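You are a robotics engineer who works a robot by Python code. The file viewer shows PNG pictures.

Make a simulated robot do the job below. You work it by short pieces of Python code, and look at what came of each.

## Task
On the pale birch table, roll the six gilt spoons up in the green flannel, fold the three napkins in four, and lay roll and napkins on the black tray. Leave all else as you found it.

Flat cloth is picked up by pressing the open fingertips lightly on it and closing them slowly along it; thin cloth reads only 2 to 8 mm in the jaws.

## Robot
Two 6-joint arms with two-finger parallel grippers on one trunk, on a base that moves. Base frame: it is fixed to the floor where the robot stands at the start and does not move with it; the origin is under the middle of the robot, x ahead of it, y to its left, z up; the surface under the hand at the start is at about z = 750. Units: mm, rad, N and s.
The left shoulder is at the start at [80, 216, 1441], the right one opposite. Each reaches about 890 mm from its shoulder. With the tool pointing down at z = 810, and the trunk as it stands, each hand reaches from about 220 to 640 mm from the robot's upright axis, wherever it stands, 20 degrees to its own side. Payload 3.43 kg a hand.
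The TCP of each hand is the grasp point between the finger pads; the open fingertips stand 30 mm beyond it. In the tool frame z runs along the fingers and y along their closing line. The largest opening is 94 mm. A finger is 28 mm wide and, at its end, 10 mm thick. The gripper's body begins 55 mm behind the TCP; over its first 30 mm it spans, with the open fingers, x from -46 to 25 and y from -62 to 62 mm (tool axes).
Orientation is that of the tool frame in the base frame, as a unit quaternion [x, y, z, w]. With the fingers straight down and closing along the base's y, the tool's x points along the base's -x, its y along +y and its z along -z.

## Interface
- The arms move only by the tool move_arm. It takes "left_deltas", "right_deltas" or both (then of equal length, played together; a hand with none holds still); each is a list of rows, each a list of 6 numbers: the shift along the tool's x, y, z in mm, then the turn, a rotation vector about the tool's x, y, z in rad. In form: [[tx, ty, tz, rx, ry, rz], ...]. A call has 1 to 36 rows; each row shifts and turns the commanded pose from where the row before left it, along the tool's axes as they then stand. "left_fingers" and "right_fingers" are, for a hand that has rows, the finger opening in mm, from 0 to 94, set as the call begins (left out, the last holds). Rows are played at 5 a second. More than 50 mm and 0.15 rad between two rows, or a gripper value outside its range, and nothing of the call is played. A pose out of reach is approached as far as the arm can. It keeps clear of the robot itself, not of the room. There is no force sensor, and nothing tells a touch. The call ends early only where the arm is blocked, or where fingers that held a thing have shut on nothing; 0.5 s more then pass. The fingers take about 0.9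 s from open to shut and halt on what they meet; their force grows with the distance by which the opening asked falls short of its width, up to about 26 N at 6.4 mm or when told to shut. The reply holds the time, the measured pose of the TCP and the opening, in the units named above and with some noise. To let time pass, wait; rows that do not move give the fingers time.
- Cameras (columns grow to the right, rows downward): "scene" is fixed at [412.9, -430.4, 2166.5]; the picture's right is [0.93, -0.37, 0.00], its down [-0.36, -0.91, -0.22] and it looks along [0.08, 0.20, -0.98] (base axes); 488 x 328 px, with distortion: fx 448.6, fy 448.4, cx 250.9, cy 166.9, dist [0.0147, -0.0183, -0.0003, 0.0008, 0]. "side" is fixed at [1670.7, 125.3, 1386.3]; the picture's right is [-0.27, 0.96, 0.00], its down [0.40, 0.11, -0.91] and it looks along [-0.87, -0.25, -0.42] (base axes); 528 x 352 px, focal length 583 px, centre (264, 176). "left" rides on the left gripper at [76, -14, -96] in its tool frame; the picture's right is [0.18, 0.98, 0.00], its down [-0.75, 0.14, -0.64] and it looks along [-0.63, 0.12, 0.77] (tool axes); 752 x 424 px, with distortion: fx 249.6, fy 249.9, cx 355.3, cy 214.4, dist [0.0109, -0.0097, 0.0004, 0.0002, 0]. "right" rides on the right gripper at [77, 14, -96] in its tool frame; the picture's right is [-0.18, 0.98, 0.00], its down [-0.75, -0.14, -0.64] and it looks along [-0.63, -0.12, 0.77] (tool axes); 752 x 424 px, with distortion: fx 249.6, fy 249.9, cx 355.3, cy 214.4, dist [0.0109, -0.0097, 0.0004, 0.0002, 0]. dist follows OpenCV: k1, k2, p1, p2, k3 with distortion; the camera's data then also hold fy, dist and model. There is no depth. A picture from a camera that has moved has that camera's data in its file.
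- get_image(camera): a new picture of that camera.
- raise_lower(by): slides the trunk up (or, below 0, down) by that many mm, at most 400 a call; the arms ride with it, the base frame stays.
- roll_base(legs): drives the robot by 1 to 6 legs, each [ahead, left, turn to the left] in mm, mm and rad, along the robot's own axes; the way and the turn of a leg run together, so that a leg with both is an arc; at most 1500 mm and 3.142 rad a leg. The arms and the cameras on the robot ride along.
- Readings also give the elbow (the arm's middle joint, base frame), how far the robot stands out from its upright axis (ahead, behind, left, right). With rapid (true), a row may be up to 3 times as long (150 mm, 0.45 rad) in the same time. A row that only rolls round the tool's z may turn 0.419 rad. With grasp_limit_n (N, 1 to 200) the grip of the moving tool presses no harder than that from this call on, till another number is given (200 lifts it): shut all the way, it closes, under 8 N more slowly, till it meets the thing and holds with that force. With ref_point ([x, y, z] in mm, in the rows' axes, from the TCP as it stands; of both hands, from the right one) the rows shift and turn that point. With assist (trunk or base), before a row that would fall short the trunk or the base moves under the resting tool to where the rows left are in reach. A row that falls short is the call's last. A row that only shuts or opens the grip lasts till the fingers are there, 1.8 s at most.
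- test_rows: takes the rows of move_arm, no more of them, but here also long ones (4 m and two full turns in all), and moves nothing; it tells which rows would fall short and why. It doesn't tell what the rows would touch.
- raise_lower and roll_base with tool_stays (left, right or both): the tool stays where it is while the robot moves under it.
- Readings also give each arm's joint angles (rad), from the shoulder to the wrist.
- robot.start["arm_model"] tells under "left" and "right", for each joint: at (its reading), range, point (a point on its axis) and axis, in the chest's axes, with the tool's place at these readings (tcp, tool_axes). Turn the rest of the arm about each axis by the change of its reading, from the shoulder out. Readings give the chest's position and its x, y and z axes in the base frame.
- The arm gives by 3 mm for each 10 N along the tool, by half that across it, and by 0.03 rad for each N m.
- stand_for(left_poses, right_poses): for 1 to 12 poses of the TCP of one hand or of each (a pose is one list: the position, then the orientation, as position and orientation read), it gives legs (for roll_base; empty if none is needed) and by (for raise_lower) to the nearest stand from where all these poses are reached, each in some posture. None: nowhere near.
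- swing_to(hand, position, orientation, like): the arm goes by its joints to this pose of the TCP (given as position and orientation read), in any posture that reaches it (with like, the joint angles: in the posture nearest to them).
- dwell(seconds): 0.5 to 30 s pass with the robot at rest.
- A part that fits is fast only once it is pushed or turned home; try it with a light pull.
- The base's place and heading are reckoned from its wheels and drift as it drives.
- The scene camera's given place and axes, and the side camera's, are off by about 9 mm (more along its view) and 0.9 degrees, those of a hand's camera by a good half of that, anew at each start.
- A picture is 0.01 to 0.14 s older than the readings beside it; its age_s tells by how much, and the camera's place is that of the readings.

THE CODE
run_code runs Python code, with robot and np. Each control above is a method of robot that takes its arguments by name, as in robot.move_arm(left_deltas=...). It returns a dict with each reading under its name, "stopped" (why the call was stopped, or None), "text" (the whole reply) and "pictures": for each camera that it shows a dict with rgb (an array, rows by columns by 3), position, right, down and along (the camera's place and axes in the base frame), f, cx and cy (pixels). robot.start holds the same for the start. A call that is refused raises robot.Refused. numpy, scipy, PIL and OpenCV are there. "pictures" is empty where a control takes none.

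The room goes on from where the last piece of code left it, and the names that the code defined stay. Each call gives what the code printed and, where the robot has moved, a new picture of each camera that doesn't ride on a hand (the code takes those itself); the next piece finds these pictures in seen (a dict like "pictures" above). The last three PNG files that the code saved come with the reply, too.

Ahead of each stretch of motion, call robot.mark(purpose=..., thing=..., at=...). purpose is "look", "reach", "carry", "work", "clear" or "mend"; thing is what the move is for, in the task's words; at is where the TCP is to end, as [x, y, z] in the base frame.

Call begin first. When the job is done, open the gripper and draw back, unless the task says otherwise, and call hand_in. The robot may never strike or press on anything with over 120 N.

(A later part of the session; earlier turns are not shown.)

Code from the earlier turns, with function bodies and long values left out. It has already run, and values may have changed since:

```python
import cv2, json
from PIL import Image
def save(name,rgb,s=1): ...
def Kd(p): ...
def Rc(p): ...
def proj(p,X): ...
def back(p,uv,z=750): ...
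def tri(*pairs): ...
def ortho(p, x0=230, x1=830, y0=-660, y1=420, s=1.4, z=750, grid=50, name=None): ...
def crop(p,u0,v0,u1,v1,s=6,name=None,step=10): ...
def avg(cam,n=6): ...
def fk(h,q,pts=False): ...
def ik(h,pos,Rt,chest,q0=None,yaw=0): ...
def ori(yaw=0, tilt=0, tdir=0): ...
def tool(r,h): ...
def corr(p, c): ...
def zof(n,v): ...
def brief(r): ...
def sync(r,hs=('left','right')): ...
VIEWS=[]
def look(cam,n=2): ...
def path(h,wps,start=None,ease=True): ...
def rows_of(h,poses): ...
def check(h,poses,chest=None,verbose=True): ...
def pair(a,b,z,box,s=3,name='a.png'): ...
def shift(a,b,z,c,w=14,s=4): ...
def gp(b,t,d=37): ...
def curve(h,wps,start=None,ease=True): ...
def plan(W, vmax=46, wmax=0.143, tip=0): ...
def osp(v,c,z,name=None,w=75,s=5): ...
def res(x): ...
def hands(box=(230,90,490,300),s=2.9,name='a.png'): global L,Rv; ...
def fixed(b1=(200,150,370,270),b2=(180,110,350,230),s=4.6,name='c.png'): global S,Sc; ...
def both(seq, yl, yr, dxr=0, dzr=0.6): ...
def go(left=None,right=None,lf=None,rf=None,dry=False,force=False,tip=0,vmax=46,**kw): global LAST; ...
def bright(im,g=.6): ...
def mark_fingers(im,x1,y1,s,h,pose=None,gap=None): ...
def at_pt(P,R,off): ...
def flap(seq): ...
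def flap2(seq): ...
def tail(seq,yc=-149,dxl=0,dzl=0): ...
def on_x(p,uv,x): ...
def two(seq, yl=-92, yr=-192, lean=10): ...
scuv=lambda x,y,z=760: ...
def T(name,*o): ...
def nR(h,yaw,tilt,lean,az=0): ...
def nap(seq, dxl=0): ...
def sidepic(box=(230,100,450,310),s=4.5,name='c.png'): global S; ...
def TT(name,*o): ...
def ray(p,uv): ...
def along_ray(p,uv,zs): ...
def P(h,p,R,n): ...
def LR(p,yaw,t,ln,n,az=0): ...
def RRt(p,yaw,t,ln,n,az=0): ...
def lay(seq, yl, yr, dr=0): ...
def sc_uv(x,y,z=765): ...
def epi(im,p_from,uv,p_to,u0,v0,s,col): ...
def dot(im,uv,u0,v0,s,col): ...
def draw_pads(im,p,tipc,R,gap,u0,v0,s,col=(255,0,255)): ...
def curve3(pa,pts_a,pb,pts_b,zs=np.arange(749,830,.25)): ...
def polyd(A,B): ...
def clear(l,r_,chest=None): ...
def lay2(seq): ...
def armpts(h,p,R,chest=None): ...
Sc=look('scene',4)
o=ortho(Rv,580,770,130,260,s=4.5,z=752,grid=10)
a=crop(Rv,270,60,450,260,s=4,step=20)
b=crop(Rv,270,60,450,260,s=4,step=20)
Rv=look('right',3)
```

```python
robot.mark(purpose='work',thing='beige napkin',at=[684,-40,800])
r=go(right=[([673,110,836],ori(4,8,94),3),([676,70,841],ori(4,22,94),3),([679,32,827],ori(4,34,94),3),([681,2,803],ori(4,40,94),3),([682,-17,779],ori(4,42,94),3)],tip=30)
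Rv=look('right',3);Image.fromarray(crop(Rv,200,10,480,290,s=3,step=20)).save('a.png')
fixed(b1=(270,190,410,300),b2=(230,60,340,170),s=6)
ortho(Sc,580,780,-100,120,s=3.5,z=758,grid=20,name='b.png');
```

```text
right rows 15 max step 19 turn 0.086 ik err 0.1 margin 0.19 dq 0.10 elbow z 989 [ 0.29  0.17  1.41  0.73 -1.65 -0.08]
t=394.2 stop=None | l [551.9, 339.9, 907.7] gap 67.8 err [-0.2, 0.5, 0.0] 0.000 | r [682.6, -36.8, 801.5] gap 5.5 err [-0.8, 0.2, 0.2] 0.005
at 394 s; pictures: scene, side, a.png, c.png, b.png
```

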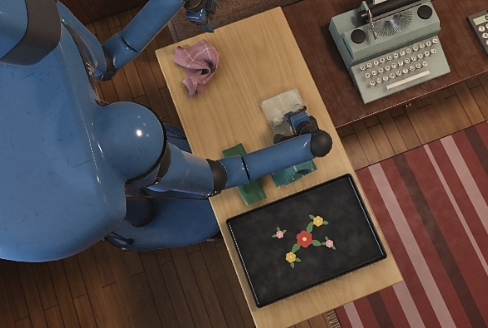

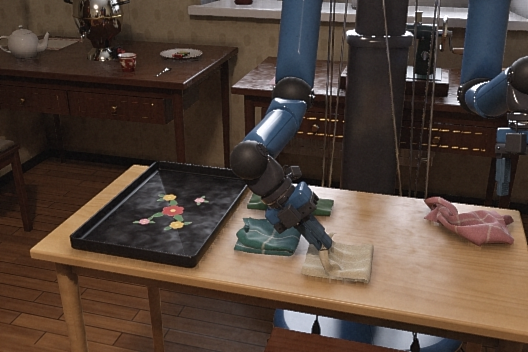

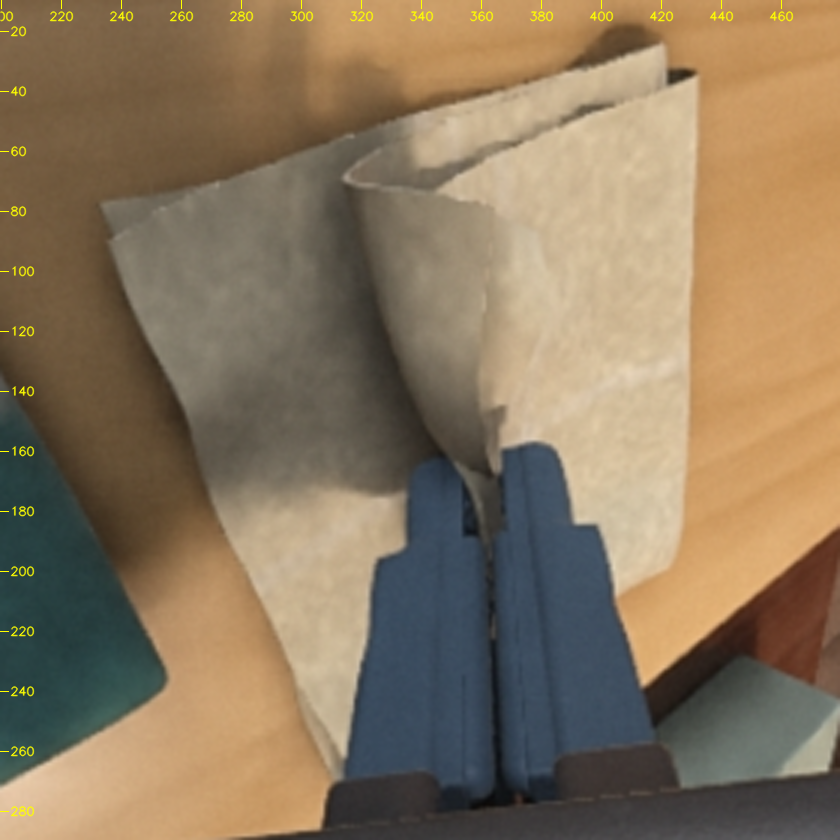

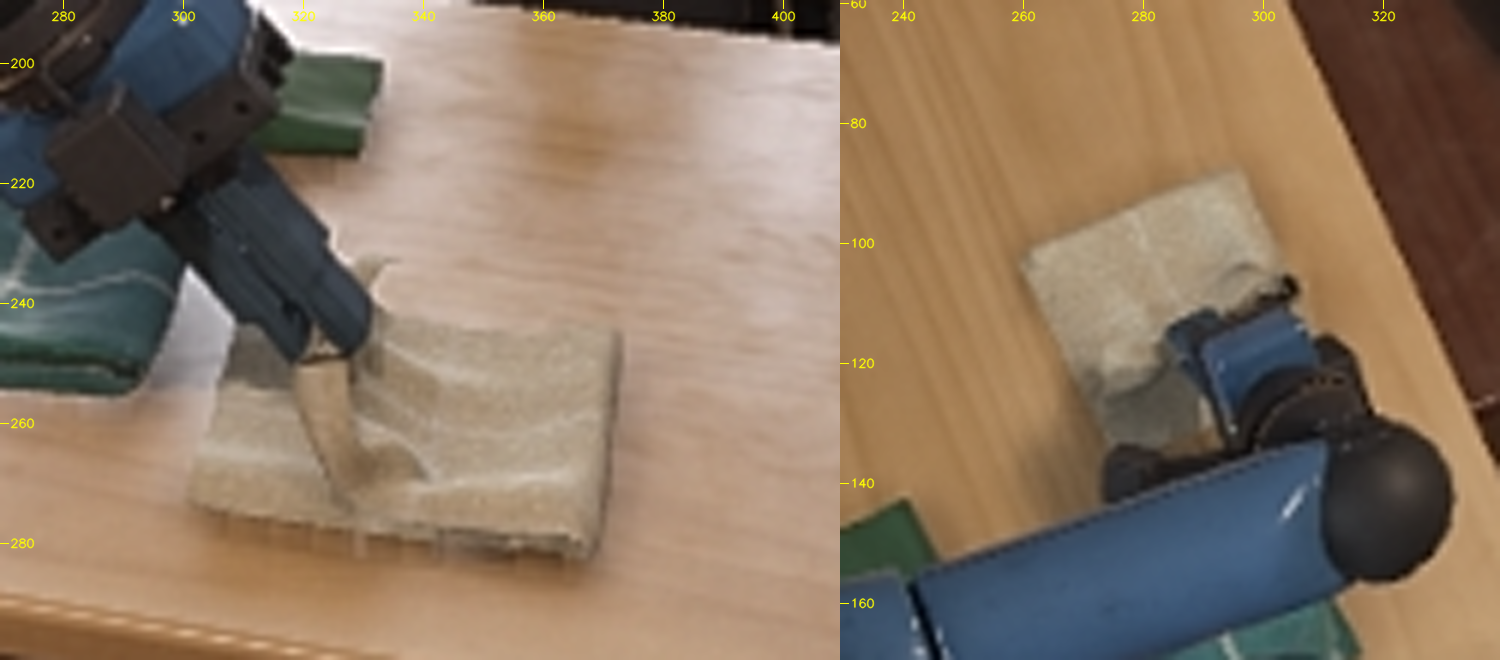

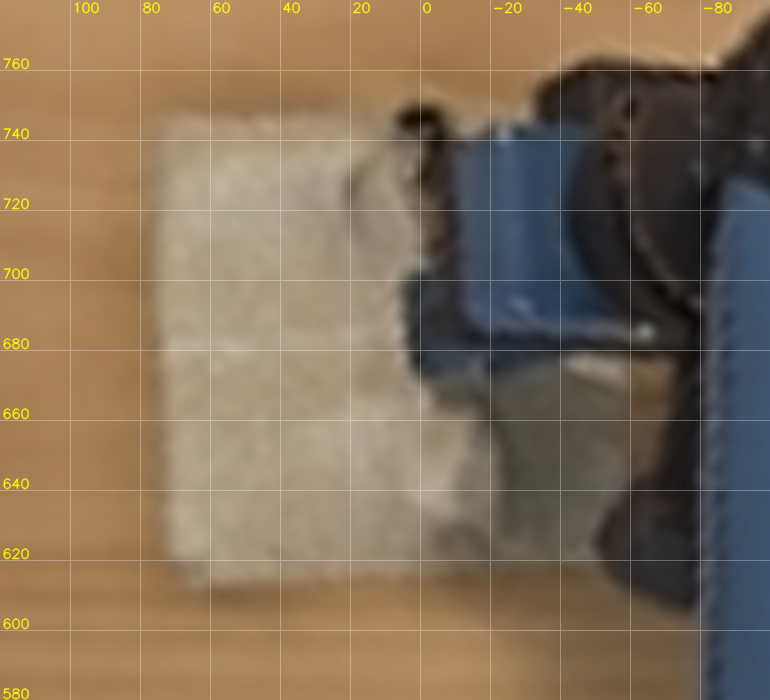

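```python
r=go(right=[([682,-22,769],ori(4,42,94),2)],tip=30)
robot.mark(purpose='clear',thing='beige napkin',at=[680,-85,840])
r=go(right=[([682,-24,770],ori(4,42,94),2)],rf=18,tip=30,grasp_limit_n=200)
r=go(right=[([683,-46,779],ori(4,40,94),3),([680,-62,812],ori(4,30,94),3)],tip=30)
Rv=look('right',3);Image.fromarray(crop(Rv,260,0,500,240,s=3.6,step=20)).save('a.png')
fixed(b1=(270,190,410,300),b2=(230,60,340,170),s=6)
```

```text
t=395.0 stop=None | l [551.9, 339.9, 907.7] gap 67.8 err [-0.2, 0.5, 0.0] 0.000 | r [682.5, -41.7, 792.3] gap 5.5 err [-0.9, 0.3, 1.0] 0.006
t=395.9 stop=None | l [551.9, 339.9, 907.7] gap 67.8 err [-0.2, 0.5, 0.0] 0.000 | r [682.6, -43.4, 792.8] gap 18.5 err [-0.8, 0.6, 0.5] 0.006
right rows 6 max step 17 turn 0.080 ik err 0.1 margin 0.20 dq 0.09 elbow z 988 [ 0.3   0.15  1.62  0.54 -1.81 -0.01]
t=397.5 stop=None | l [551.9, 339.9, 907.6] gap 67.8 err [-0.2, 0.5, -0.1] 0.000 | r [680.4, -76.5, 838.6] gap 18.5 err [-0.6, 0.5, 0.6] 0.002
at 397 s; pictures: scene, side, a.png, c.png
```

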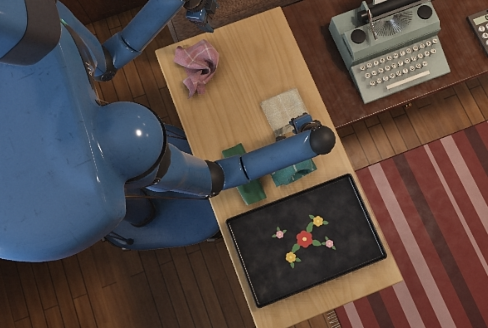

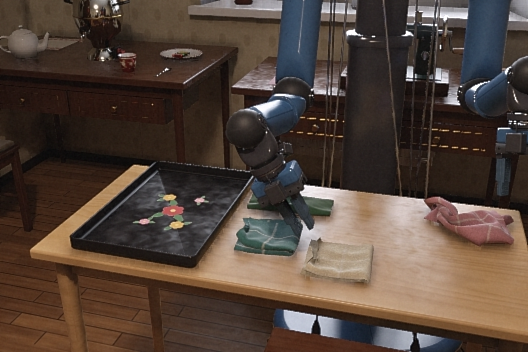

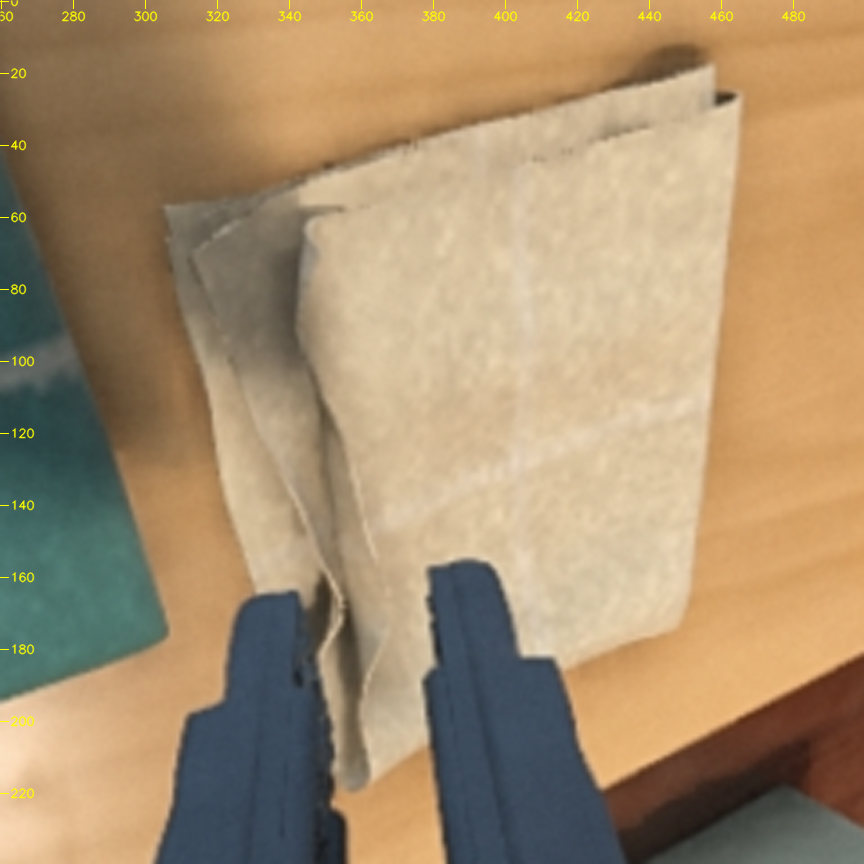

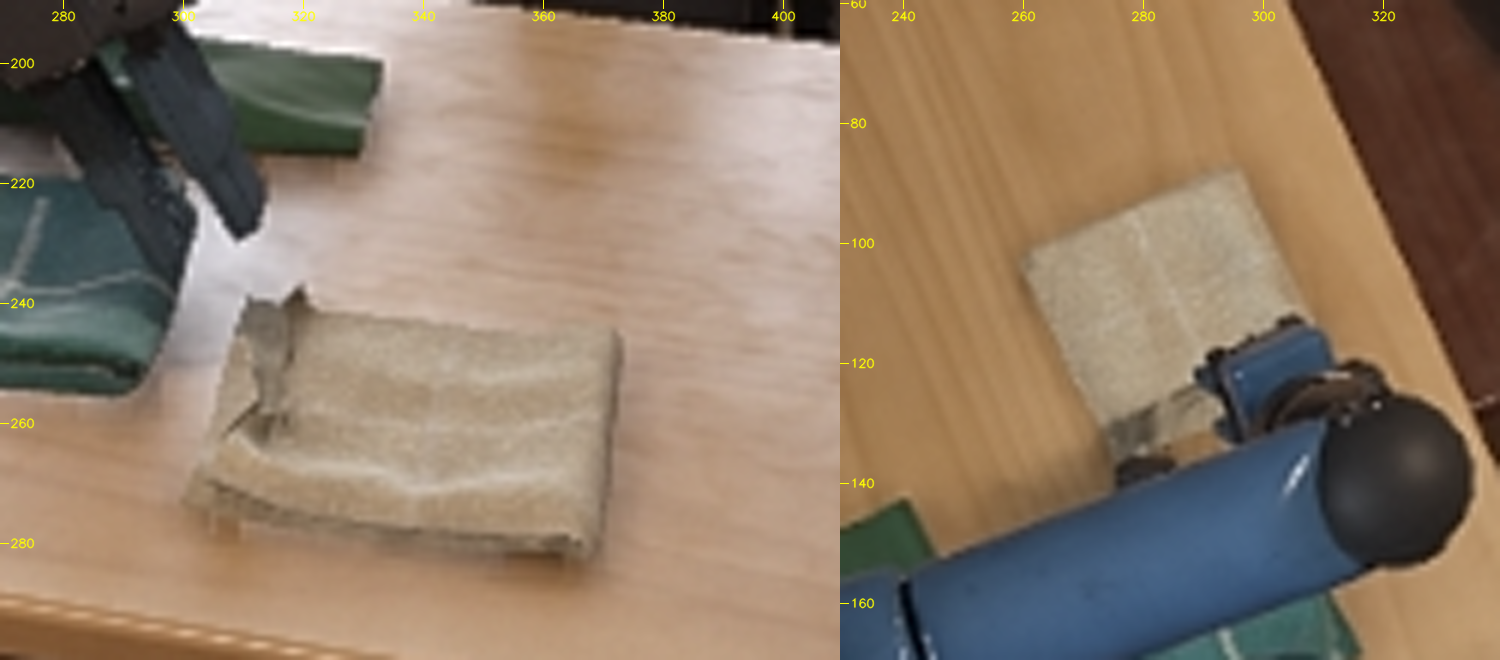

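```python
S=look('side',6);G=np.array([620,-56,751.])
TT('base corner',(Rv,(305,56.5)),(S,(309.5,241.5)))
TT('3rd corner',(Rv,(313,69)),(S,(311,239)))
TT('top corner',(Rv,(345,63)),(S,(319.5,237)))
TT('mid curl',(Rv,(355,168)),(S,(314,256)))
TT('far end',(Rv,(358,219)),(S,(306,264)))
Image.fromarray(crop(S,290,225,385,290,s=11,step=10)).save('b.png')
```

```text
base corner [620.3 -60.6 749.1] res [1.5, 0.5] d 5.0
3rd corner [626.1 -58.4 758.3] res [1.2, 0.4] d 10.0
top corner [625.8 -40.1 766. ] res [0.7, 0.2] d 23.0
mid curl [698.3 -39.6 763.1] res [2.8, 1.3] d 81.0
far end [742.4 -47.1 771. ] res [2.8, 1.5] d 124.0
at 397 s; pictures: b.png
```

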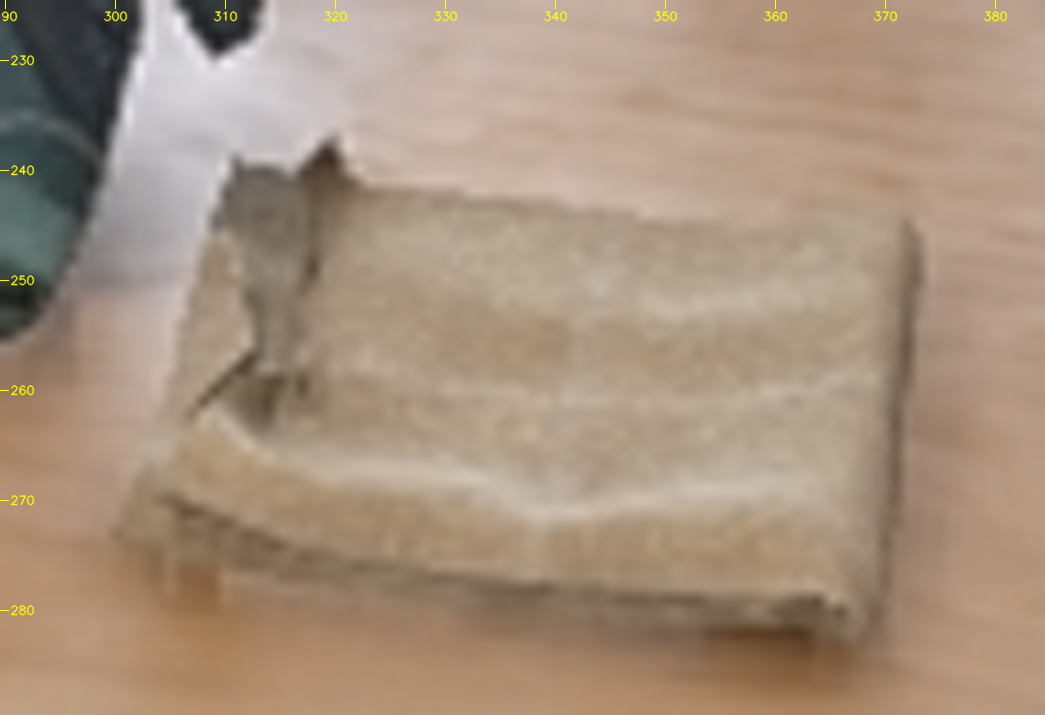

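```python
L=look('left',5);S=look('side',8);Sc=look('scene',8)
Image.fromarray(crop(bright(L['rgb'],.8),0,0,330,140,s=4.5,step=20)).save('a.png')
Image.fromarray(np.hstack([crop(bright(S['rgb'],.7),415,185,525,255,s=9,step=10)])).save('b.png')
Image.fromarray(bright(ortho(Sc,370,570,140,380,s=4.5,z=765,grid=20),.8)).save('c.png')
```

```text
at 397 s; pictures: a.png, b.png, c.png
```

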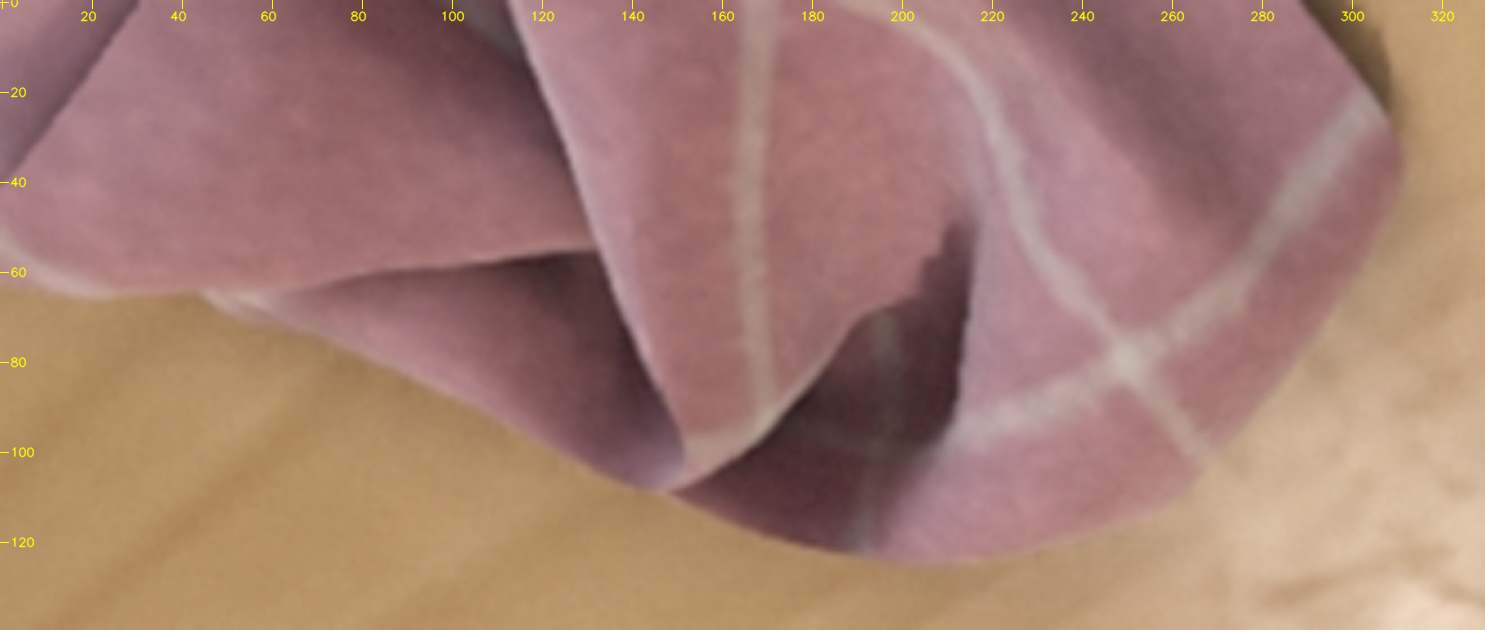

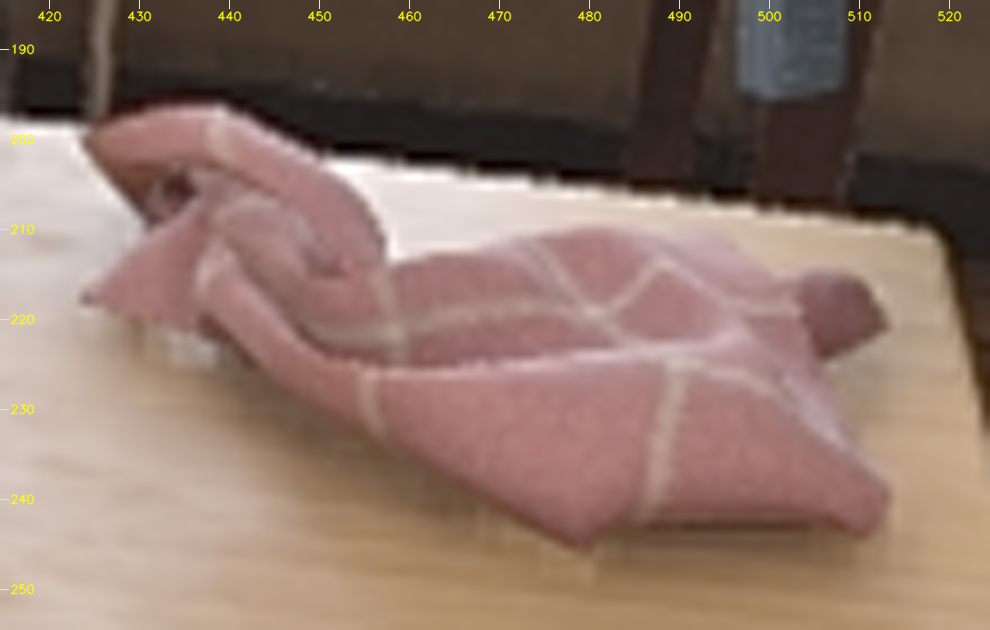

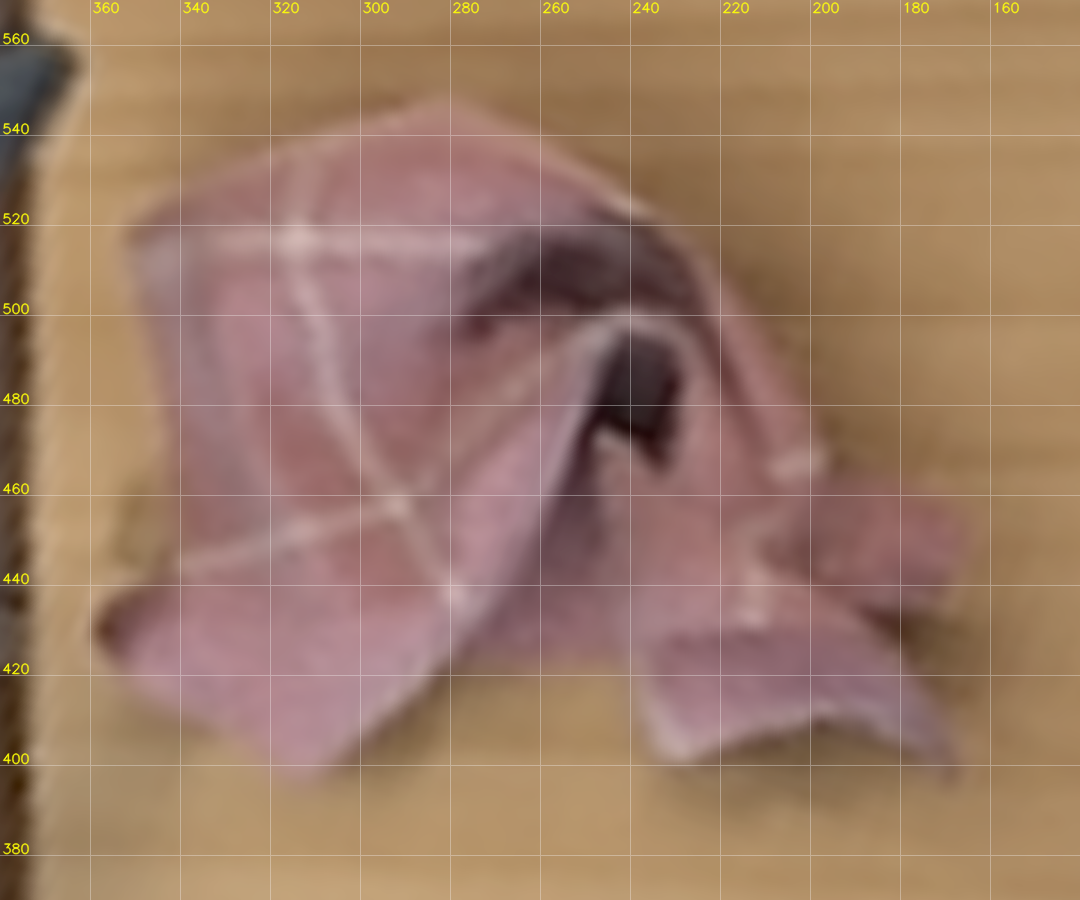

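```python
pts=np.array([[402,172,765],[402,232,765],[398,315,760],[428,360,760],[455,168,755],[520,352,755],[545,280,755]])
cand=[]
for i,v in enumerate(VIEWS):
    if v['cam'] in('left','right'):
        uv=proj(v,pts);ok=((uv[:,0]>5)&(uv[:,0]<747)&(uv[:,1]>5)&(uv[:,1]<260))
        if ok[[0,1,4]].sum()>=2 or ok[[2,3]].sum()==2: cand.append((i,v['cam'],ok.astype(int).tolist(),v['position'].round().tolist()))
for c in cand: print(c)
```

```text
(2, 'left', [1, 1, 1, 1, 1, 1, 1], [398.0, 122.0, 1072.0])
(95, 'left', [1, 0, 0, 0, 1, 0, 0], [364.0, -78.0, 894.0])
at 397 s; pictures: none, as the robot has not moved
```

```python
for i,nm in ((2,'a.png'),(95,'b.png')):
    v=VIEWS[i];uv=proj(v,pts);print(uv.round())
    ok=(uv[:,0]>0)&(uv[:,0]<752)&(uv[:,1]>-50)
    u0,v0=np.maximum(uv[ok].min(0)-35,0).astype(int);u1,v1=np.minimum(uv[ok].max(0)+35,[752,424]).astype(int)
    s=min(1100/(u1-u0),900/(v1-v0));Image.fromarray(crop(bright(v['rgb'],.75),u0,v0,u1,v1,s=round(s,1),step=20)).save(nm)
Image.fromarray(bright(ortho(VIEWS[2],370,570,140,380,s=4.5,z=765,grid=20),.8)).save('c.png')
```

```text
[[404.  23.]
 [462.  37.]
 [535.  50.]
 [554.  89.]
 [385.  79.]
 [501. 158.]
 [445. 165.]]
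[[   743.    177.]
 [   792.    191.]
 [-10000. -10000.]
 [-10000. -10000.]
 [   655.    228.]
 [   740.    293.]
 [   667.    303.]]
at 397 s; pictures: a.png, b.png, c.png
```

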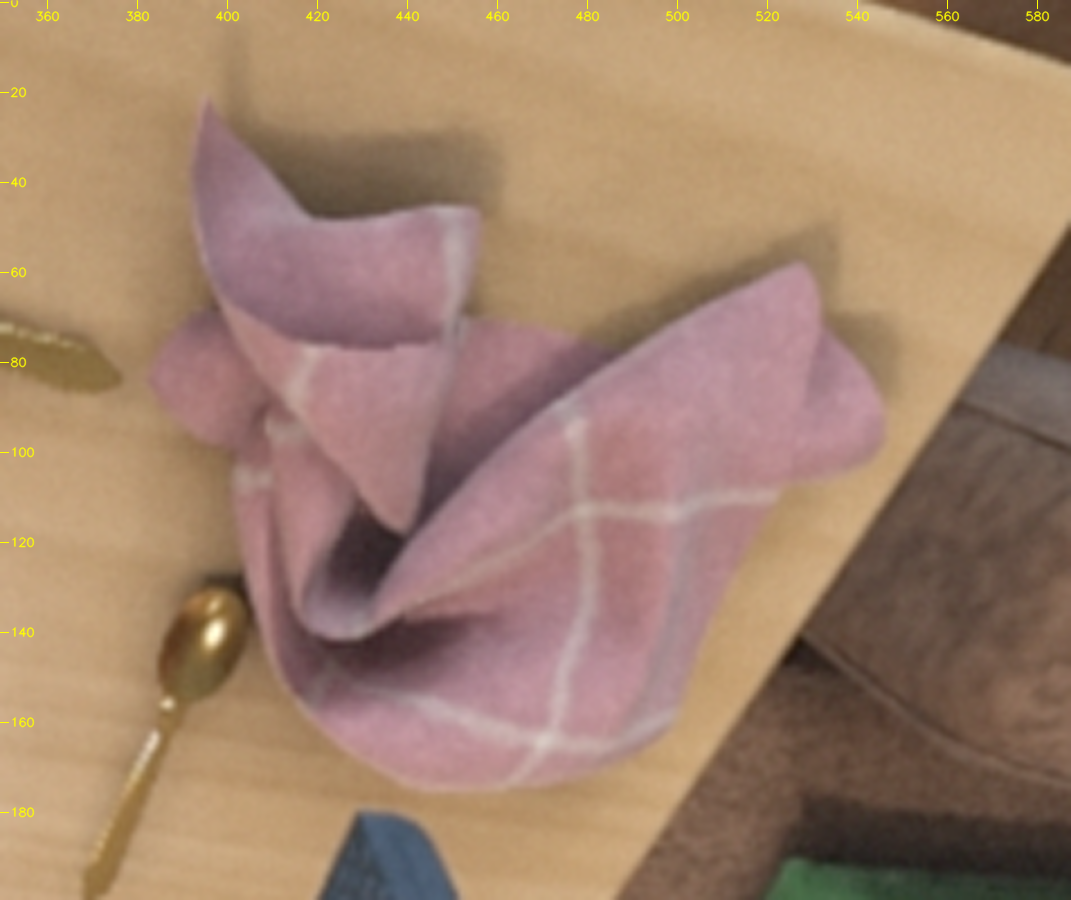

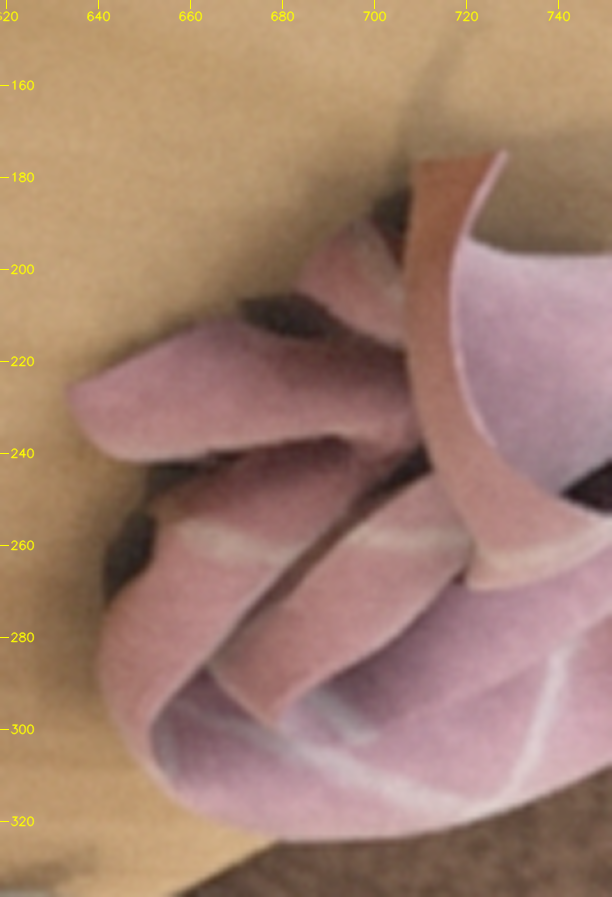

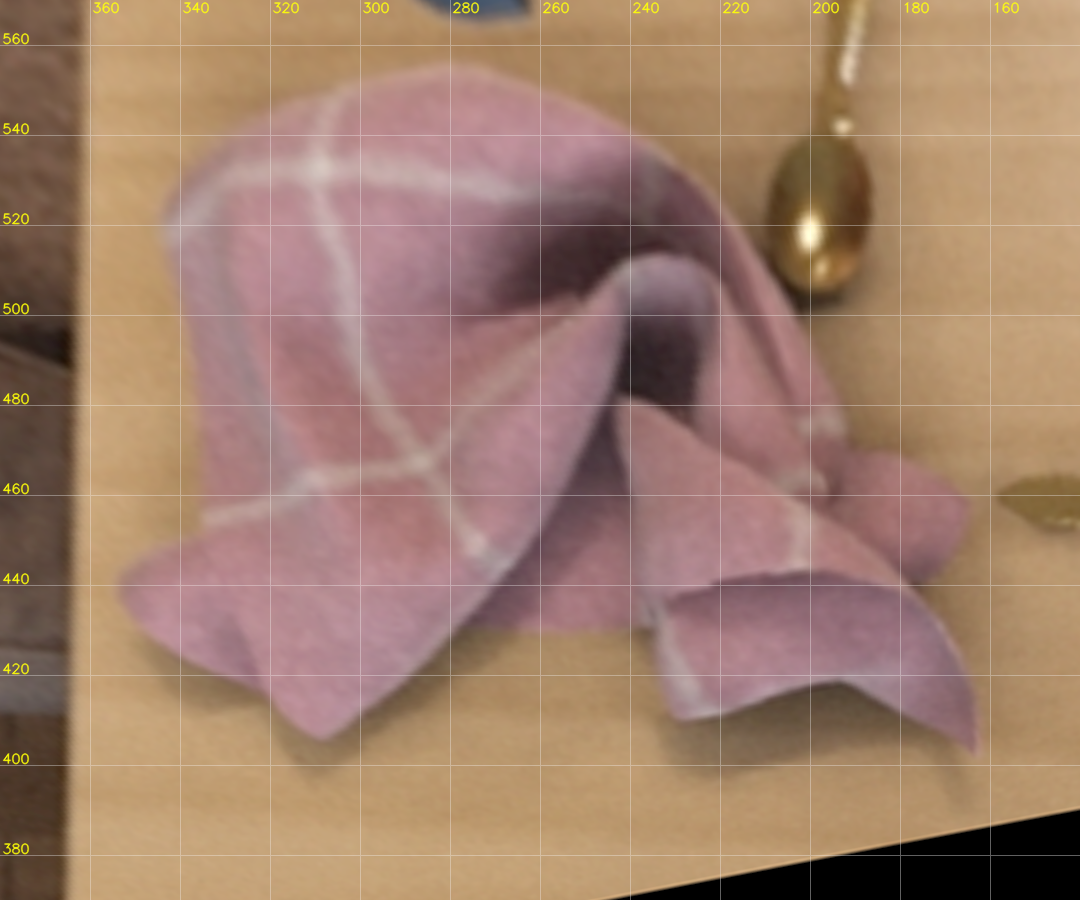

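```python
V2,V95=VIEWS[2],VIEWS[95];G=np.array([400,168,770.])
P1=TT('P1',(V2,(396,21)),(V95,(728.5,174.5)),(S,(423.5,199)))
TT('P1 b',(V2,(396,21)),(V95,(728.5,174.5)))
TT('P1 c',(V2,(396,21)),(S,(423.5,199)),(Sc,tuple(proj(Sc,[398,167,765]))))
print('rim');rim=curve3(V95,[(725,180),(721,188),(717.5,198),(716,210),(718,222),(724,237),(738,249)],V2,[(396,21),(393.5,30),(392,40),(394,53),(400,67),(409,73),(420,77),(435,77),(446,76)])
print('other');oth=curve3(V2,[(400,27),(405,32),(410,38),(416,45),(425,48),(435,46),(445,44.5)],V95,[(728.5,174.5),(718,175),(709,177),(708,185),(718,193),(728,196),(750,197)])
```

```text
P1 [401.3 162.7 768.6] res [0.8, 11.7, 1.8] d 6.0
P1 b [402.6 163.8 762.5] res [0.8, 1.1] d 9.0
P1 c [399.9 163.7 772.9] res [2.1, 0.5, 0.5] d 5.0
rim
(725, 180) [406.7 163.6 763.5] 0.1
(721, 188) [411.5 163.5 765.5] 0.2
(717.5, 198) [417.2 163.6 768.5] 0.2
(716, 210) [424.  166.7 771.8] 0.1
(718, 222) [430.  170.5 776. ] 0.0
(724, 237) [437.3 178.5 781.2] 0.0
(738, 249) [439.9 184.8 788.8] 1.3
other
(400, 27) [405.9 170.  756.8] 0.1
(405, 32) [409.1 177.3 750.5] 0.1
(410, 38) [412.1 180.3 770.2] 0.1
(416, 45) [417.1 190.2 760.8] 0.0
(425, 48) [418.1 201.2 757. ] 0.1
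(435, 46) [414.5 210.9 757. ] 3.3
(445, 44.5) [411.6 222.9 749.8] 11.2
at 397 s; pictures: none, as the robot has not moved
```

```python
Rp=ori(18,10,108)
W=dict(right=[([570,60,845],ori(10,16,95),5),([440,150,822],ori(16,10,105),5),([414,166,798],Rp,3)],tip=30)
go(**W,dry=True);go(right=W['right']+[([413,173,754.5],Rp,3)],tip=30,dry=True)
robot.mark(purpose='reach',thing='pink napkin',at=[415,168,784])
r=go(**W,rf=28)
Rv=look('right',4)
im=crop(bright(Rv['rgb'],.8),270,60,470,240,s=5,step=10)
draw_pads(im,Rv,[413,173,754.5],Rp,28,270,60,5);draw_pads(im,Rv,[413,173,754.5],Rp,0,270,60,5,(0,255,0));dot(im,proj(Rv,[402.6,163.8,762.5]),270,60,5,(255,0,0))
Image.fromarray(im).save('a.png')
```

```text
right rows 14 max step 43 turn 0.065 ik err 0.1 margin 0.14 dq 0.14 elbow z 977 [-0.84 -0.09  1.94  0.13 -1.73  0.81]
14 rows: every row is in reach
right rows 17 max step 43 turn 0.066 ik err 0.2 margin 0.14 dq 0.14 elbow z 977 [-0.86 -0.09  1.8   0.12 -1.59  0.8 ]
17 rows: every row is in reach
right rows 14 max step 43 turn 0.065 ik err 0.1 margin 0.14 dq 0.14 elbow z 977 [-0.84 -0.09  1.94  0.13 -1.73  0.81]
t=400.5 stop=None | l [551.8, 340.0, 907.6] gap 67.8 err [-0.3, 0.6, -0.1] 0.000 | r [414.6, 161.0, 827.5] gap 28.5 err [-1.0, -0.0, -0.0] 0.003
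at 401 s; pictures: scene, side, a.png
```

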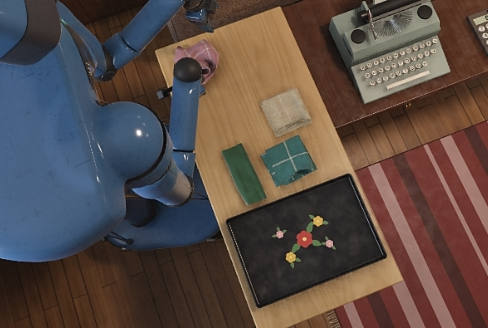

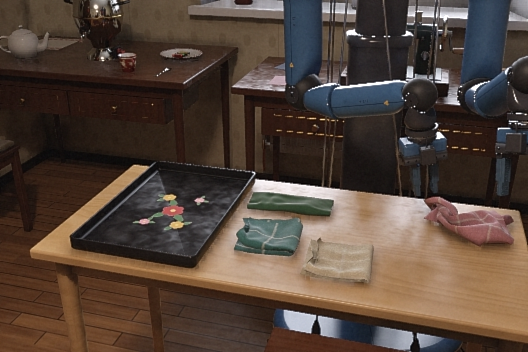

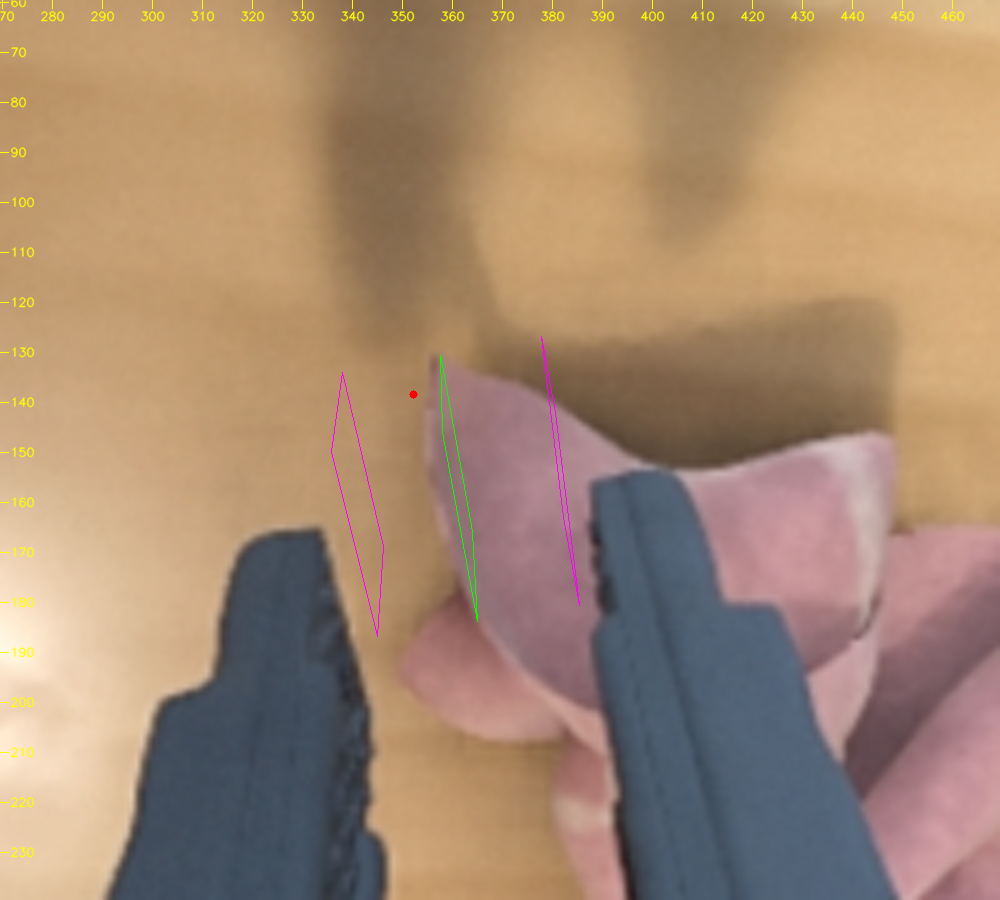

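```python
R2=Rv;S=look('side',6)
TT('tip V2+now',(V2,(396,21)),(R2,(356,130)))
TT('tip V95+now',(V95,(728.5,174.5)),(R2,(356,130)))
TT('tip V95b+now',(V95,(709,176.5)),(R2,(356,130)))
TT('tip V95b+V2',(V95,(709,176.5)),(V2,(396,21)))
TT('loop V2+now',(V2,(456.5,46)),(R2,(448,147)))
TT('low tip V2+now',(V2,(382.5,83)),(R2,(349,193)))
TT('low tip V2+V95',(V2,(382.5,83)),(V95,(633,225)))
TT('low tip V2+S',(V2,(382.5,83)),(S,(423.5,218)))
print('rim');curve3(R2,[(355.5,136),(354.7,145),(355,155),(358,168),(363,180),(371,192)],V95,[(728.5,174.5),(725,180),(721,188),(717.5,198),(716,210),(718,222),(724,237),(738,249)]);
print('hem2');curve3(R2,[(360,131.5),(365,134),(372,135.5),(380,139),(390,146),(400,152),(412,153.5)],V2,[(396,21),(400,27),(405,32),(410,38),(416,45),(425,48),(435,46),(445,44.5)]);
```

```text
tip V2+now [401.7 167.2 748.7] res [1.5, 2.1] d 21.0
tip V95+now [400.9 166.5 759.9] res [4.7, 4.7] d 10.0
tip V95b+now [405.6 168.5 751.1] res [7.0, 7.0] d 20.0
tip V95b+V2 [405.6 164.1 755.6] res [5.9, 4.3] d 16.0
loop V2+now [407.9 235.3 759.1] res [3.6, 4.7] d 69.0
low tip V2+now [462.3 170.4 737.1] res [1.7, 2.2] d 70.0
low tip V2+V95 [462.1 167.3 743.5] res [0.6, 0.8] d 68.0
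low tip V2+S [459.3 167.4 754.1] res [1.1, 0.6] d 61.0
rim
(355.5, 136) [401.9 166.6 759.5] 3.7
(354.7, 145) [407.2 166.2 762.2] 0.2
(355, 155) [413.5 166.8 764.5] 0.1
(358, 168) [421.5 169.4 768. ] 0.2
(363, 180) [428.6 173.3 772.2] 0.2
(371, 192) [435.4 179.2 777.2] 0.1
hem2
(360, 131.5) [402.2 171.7 749. ] 3.9
(365, 134) [403.7 175.7 749. ] 4.7
(372, 135.5) [404.5 181.1 749. ] 6.6
(380, 139) [406.7 187.7 749. ] 8.1
(390, 146) [411.6 196.6 749. ] 7.5
(400, 152) [416.  205.8 749. ] 1.7
(412, 153.5) [414.  213.  755.2] 0.1
at 401 s; pictures: none, as the robot has not moved
```

```python
print('low tip',back(R2,(349,193),754),'old (459.3,167.4)')
for z in (755,760,762.5,768): print('tip',z,back(R2,(356,130),z).round(1),'old',back(V2,(396,21),z).round(1),back(V95,(728.5,174.5),z).round(1))
for z in (755,765,775): print('loop',z,back(R2,(448,147),z).round(1),'old',back(V2,(456.5,46),z).round(1),back(Sc,proj(Sc,[401,232,765]),z).round(1))
o1=ortho(R2,330,480,100,260,s=4,z=750,grid=20);o2=ortho(V2,330,480,100,260,s=4,z=750,grid=20)
Image.fromarray(np.hstack([o1,o2])).save('a.png')
Image.fromarray(cv2.resize(bright(R2['rgb'],.8),None,fx=2,fy=2,interpolation=cv2.INTER_CUBIC)).save('b.png')
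```

```text
low tip [451.28467688 168.560342   754.        ] old (459.3,167.4)
tip 755 [399.3 167.4 755. ] old [402.1 164.9 755. ] [405.5 177.4 755. ]
tip 760 [397.7 166.2 760. ] old [402.  164.2 760. ] [404.  168.2 760. ]
tip 762.5 [396.8 165.7 762.5] old [402.  163.9 762.5] [403.3 163.6 762.5]
tip 768 [395.  164.5 768. ] old [401.9 163.1 768. ] [401.6 153.5 768. ]
loop 755 [407.4 241.1 755. ] old [410.3 233.8 755. ] [400.9 236.7 755. ]
loop 765 [403.6 234.5 765. ] old [409.9 230.3 765. ] [401. 232. 765.]
loop 775 [399.8 227.9 775. ] old [409.5 226.8 775. ] [401.1 227.3 775. ]
at 401 s; pictures: a.png, b.png
```

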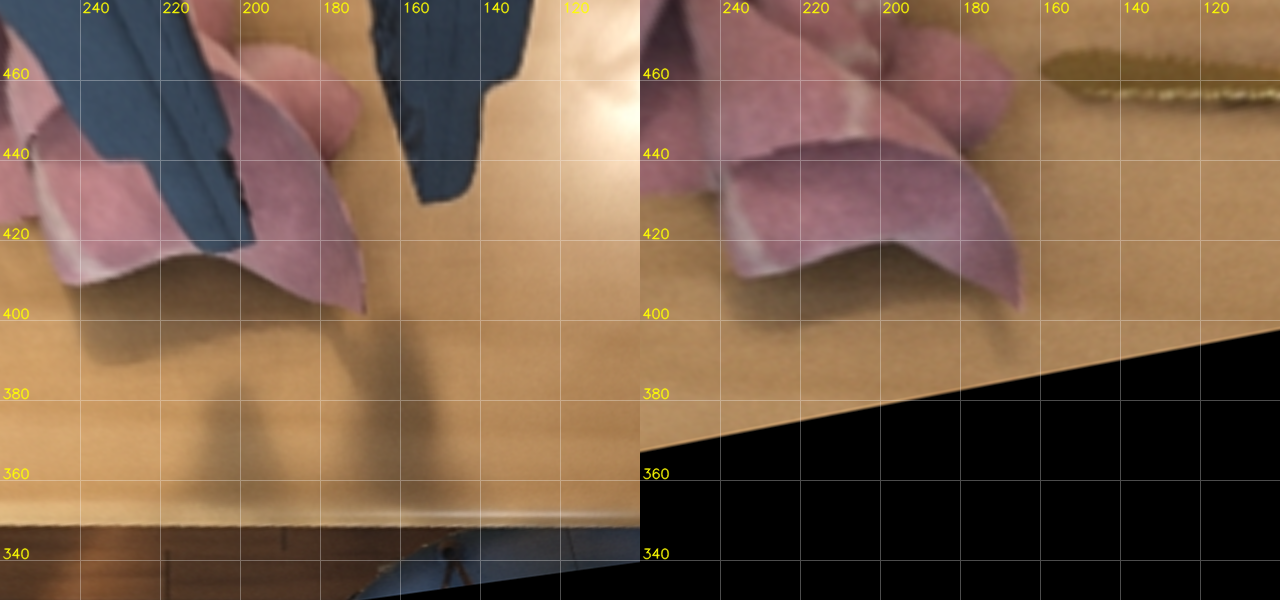

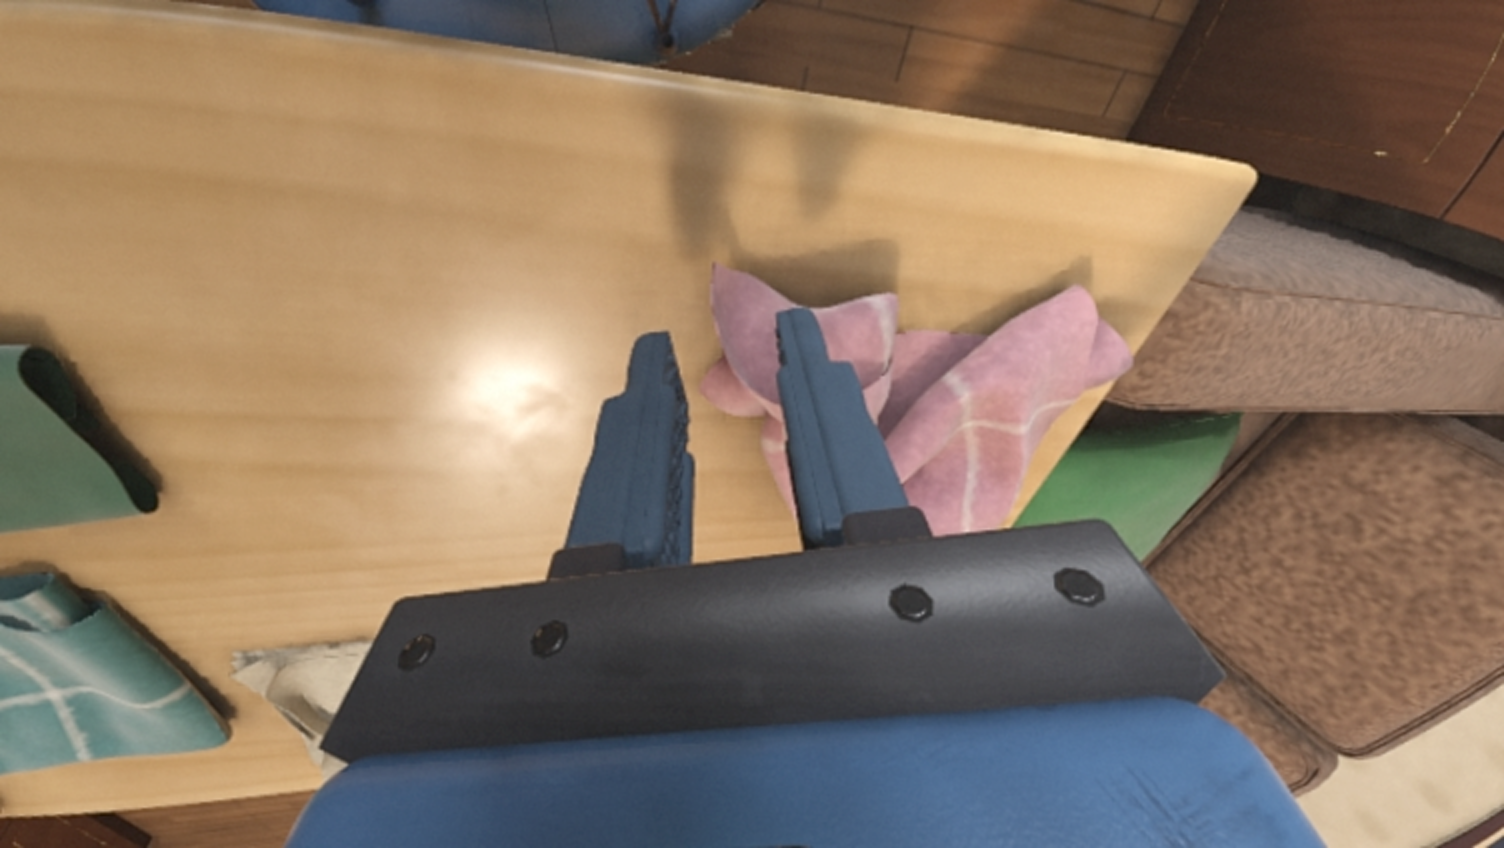

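```python
Rp=ori(15,10,105)
r=go(right=[([409,167.5,780],Rp,2),([408,168.5,758.5],Rp,3)],rf=20,tip=30)
Rv=look('right',4)
Image.fromarray(crop(bright(Rv['rgb'],.8),290,110,450,250,s=6,step=10)).save('a.png');sidepic(box=(400,170,480,240),s=10)
```

```text
t=401.9 stop=None | l [551.9, 339.9, 907.7] gap 67.8 err [-0.2, 0.5, 0.0] 0.000 | r [408.6, 163.7, 787.8] gap 20.5 err [-0.7, 0.2, -0.2] 0.002
at 402 s; pictures: scene, side, a.png, c.png
```

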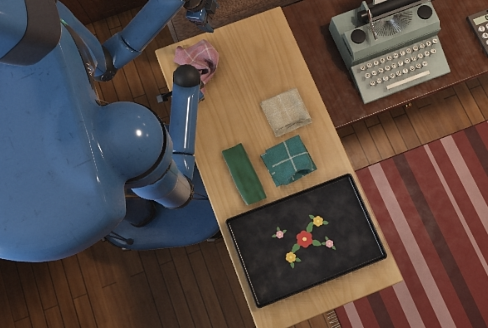

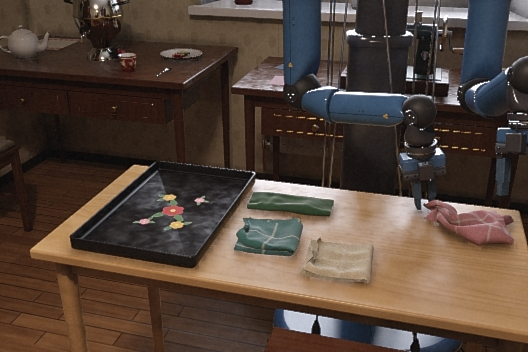

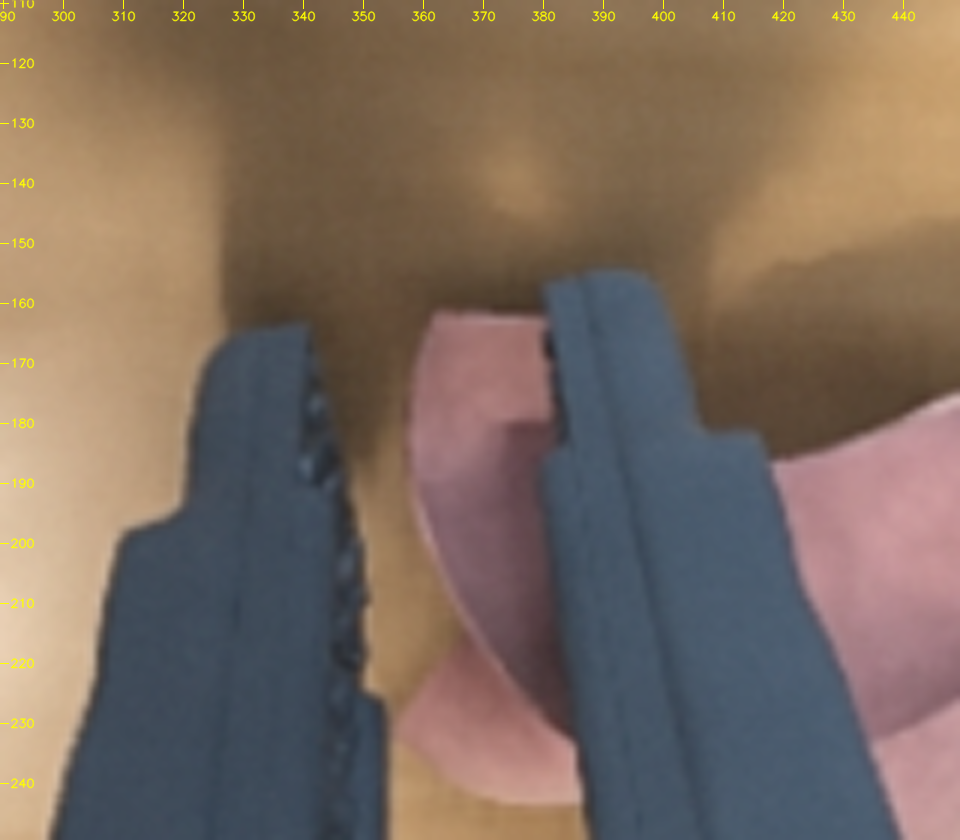

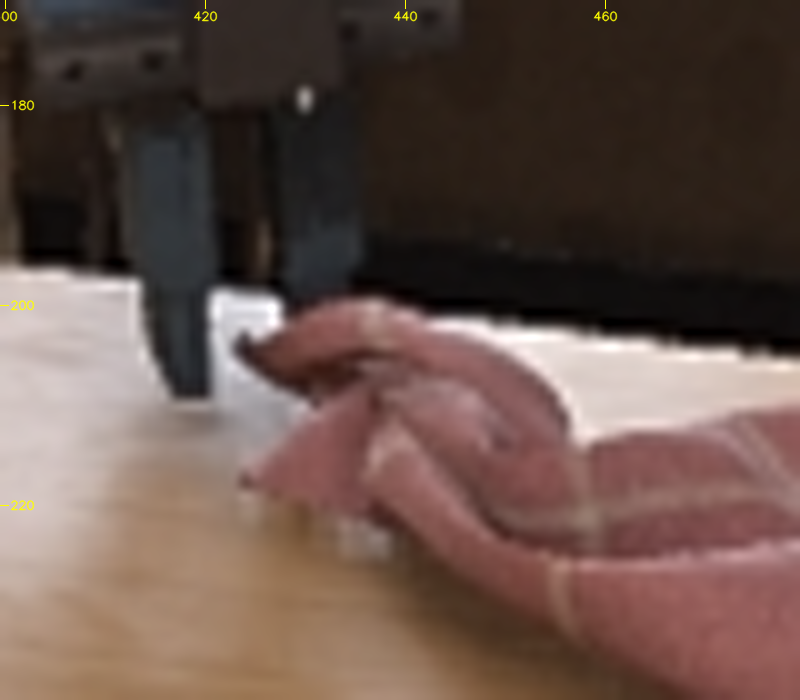

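```python
r=go(right=[([408,171,753.3],Rp,2)],tip=30)
Rv=look('right',3);a=crop(bright(Rv['rgb'],.8),300,120,440,250,s=5.5,step=10)
S=look('side',3);Image.fromarray(crop(S,400,170,480,240,10,step=20)).save('c.png')
Image.fromarray(a).save('a.png')
```

```text
t=402.7 stop=None | l [551.9, 339.9, 907.7] gap 67.8 err [-0.2, 0.5, 0.0] 0.000 | r [408.9, 166.2, 783.2] gap 20.5 err [-0.4, 0.2, 0.4] 0.002
at 403 s; pictures: scene, side, c.png, a.png
```

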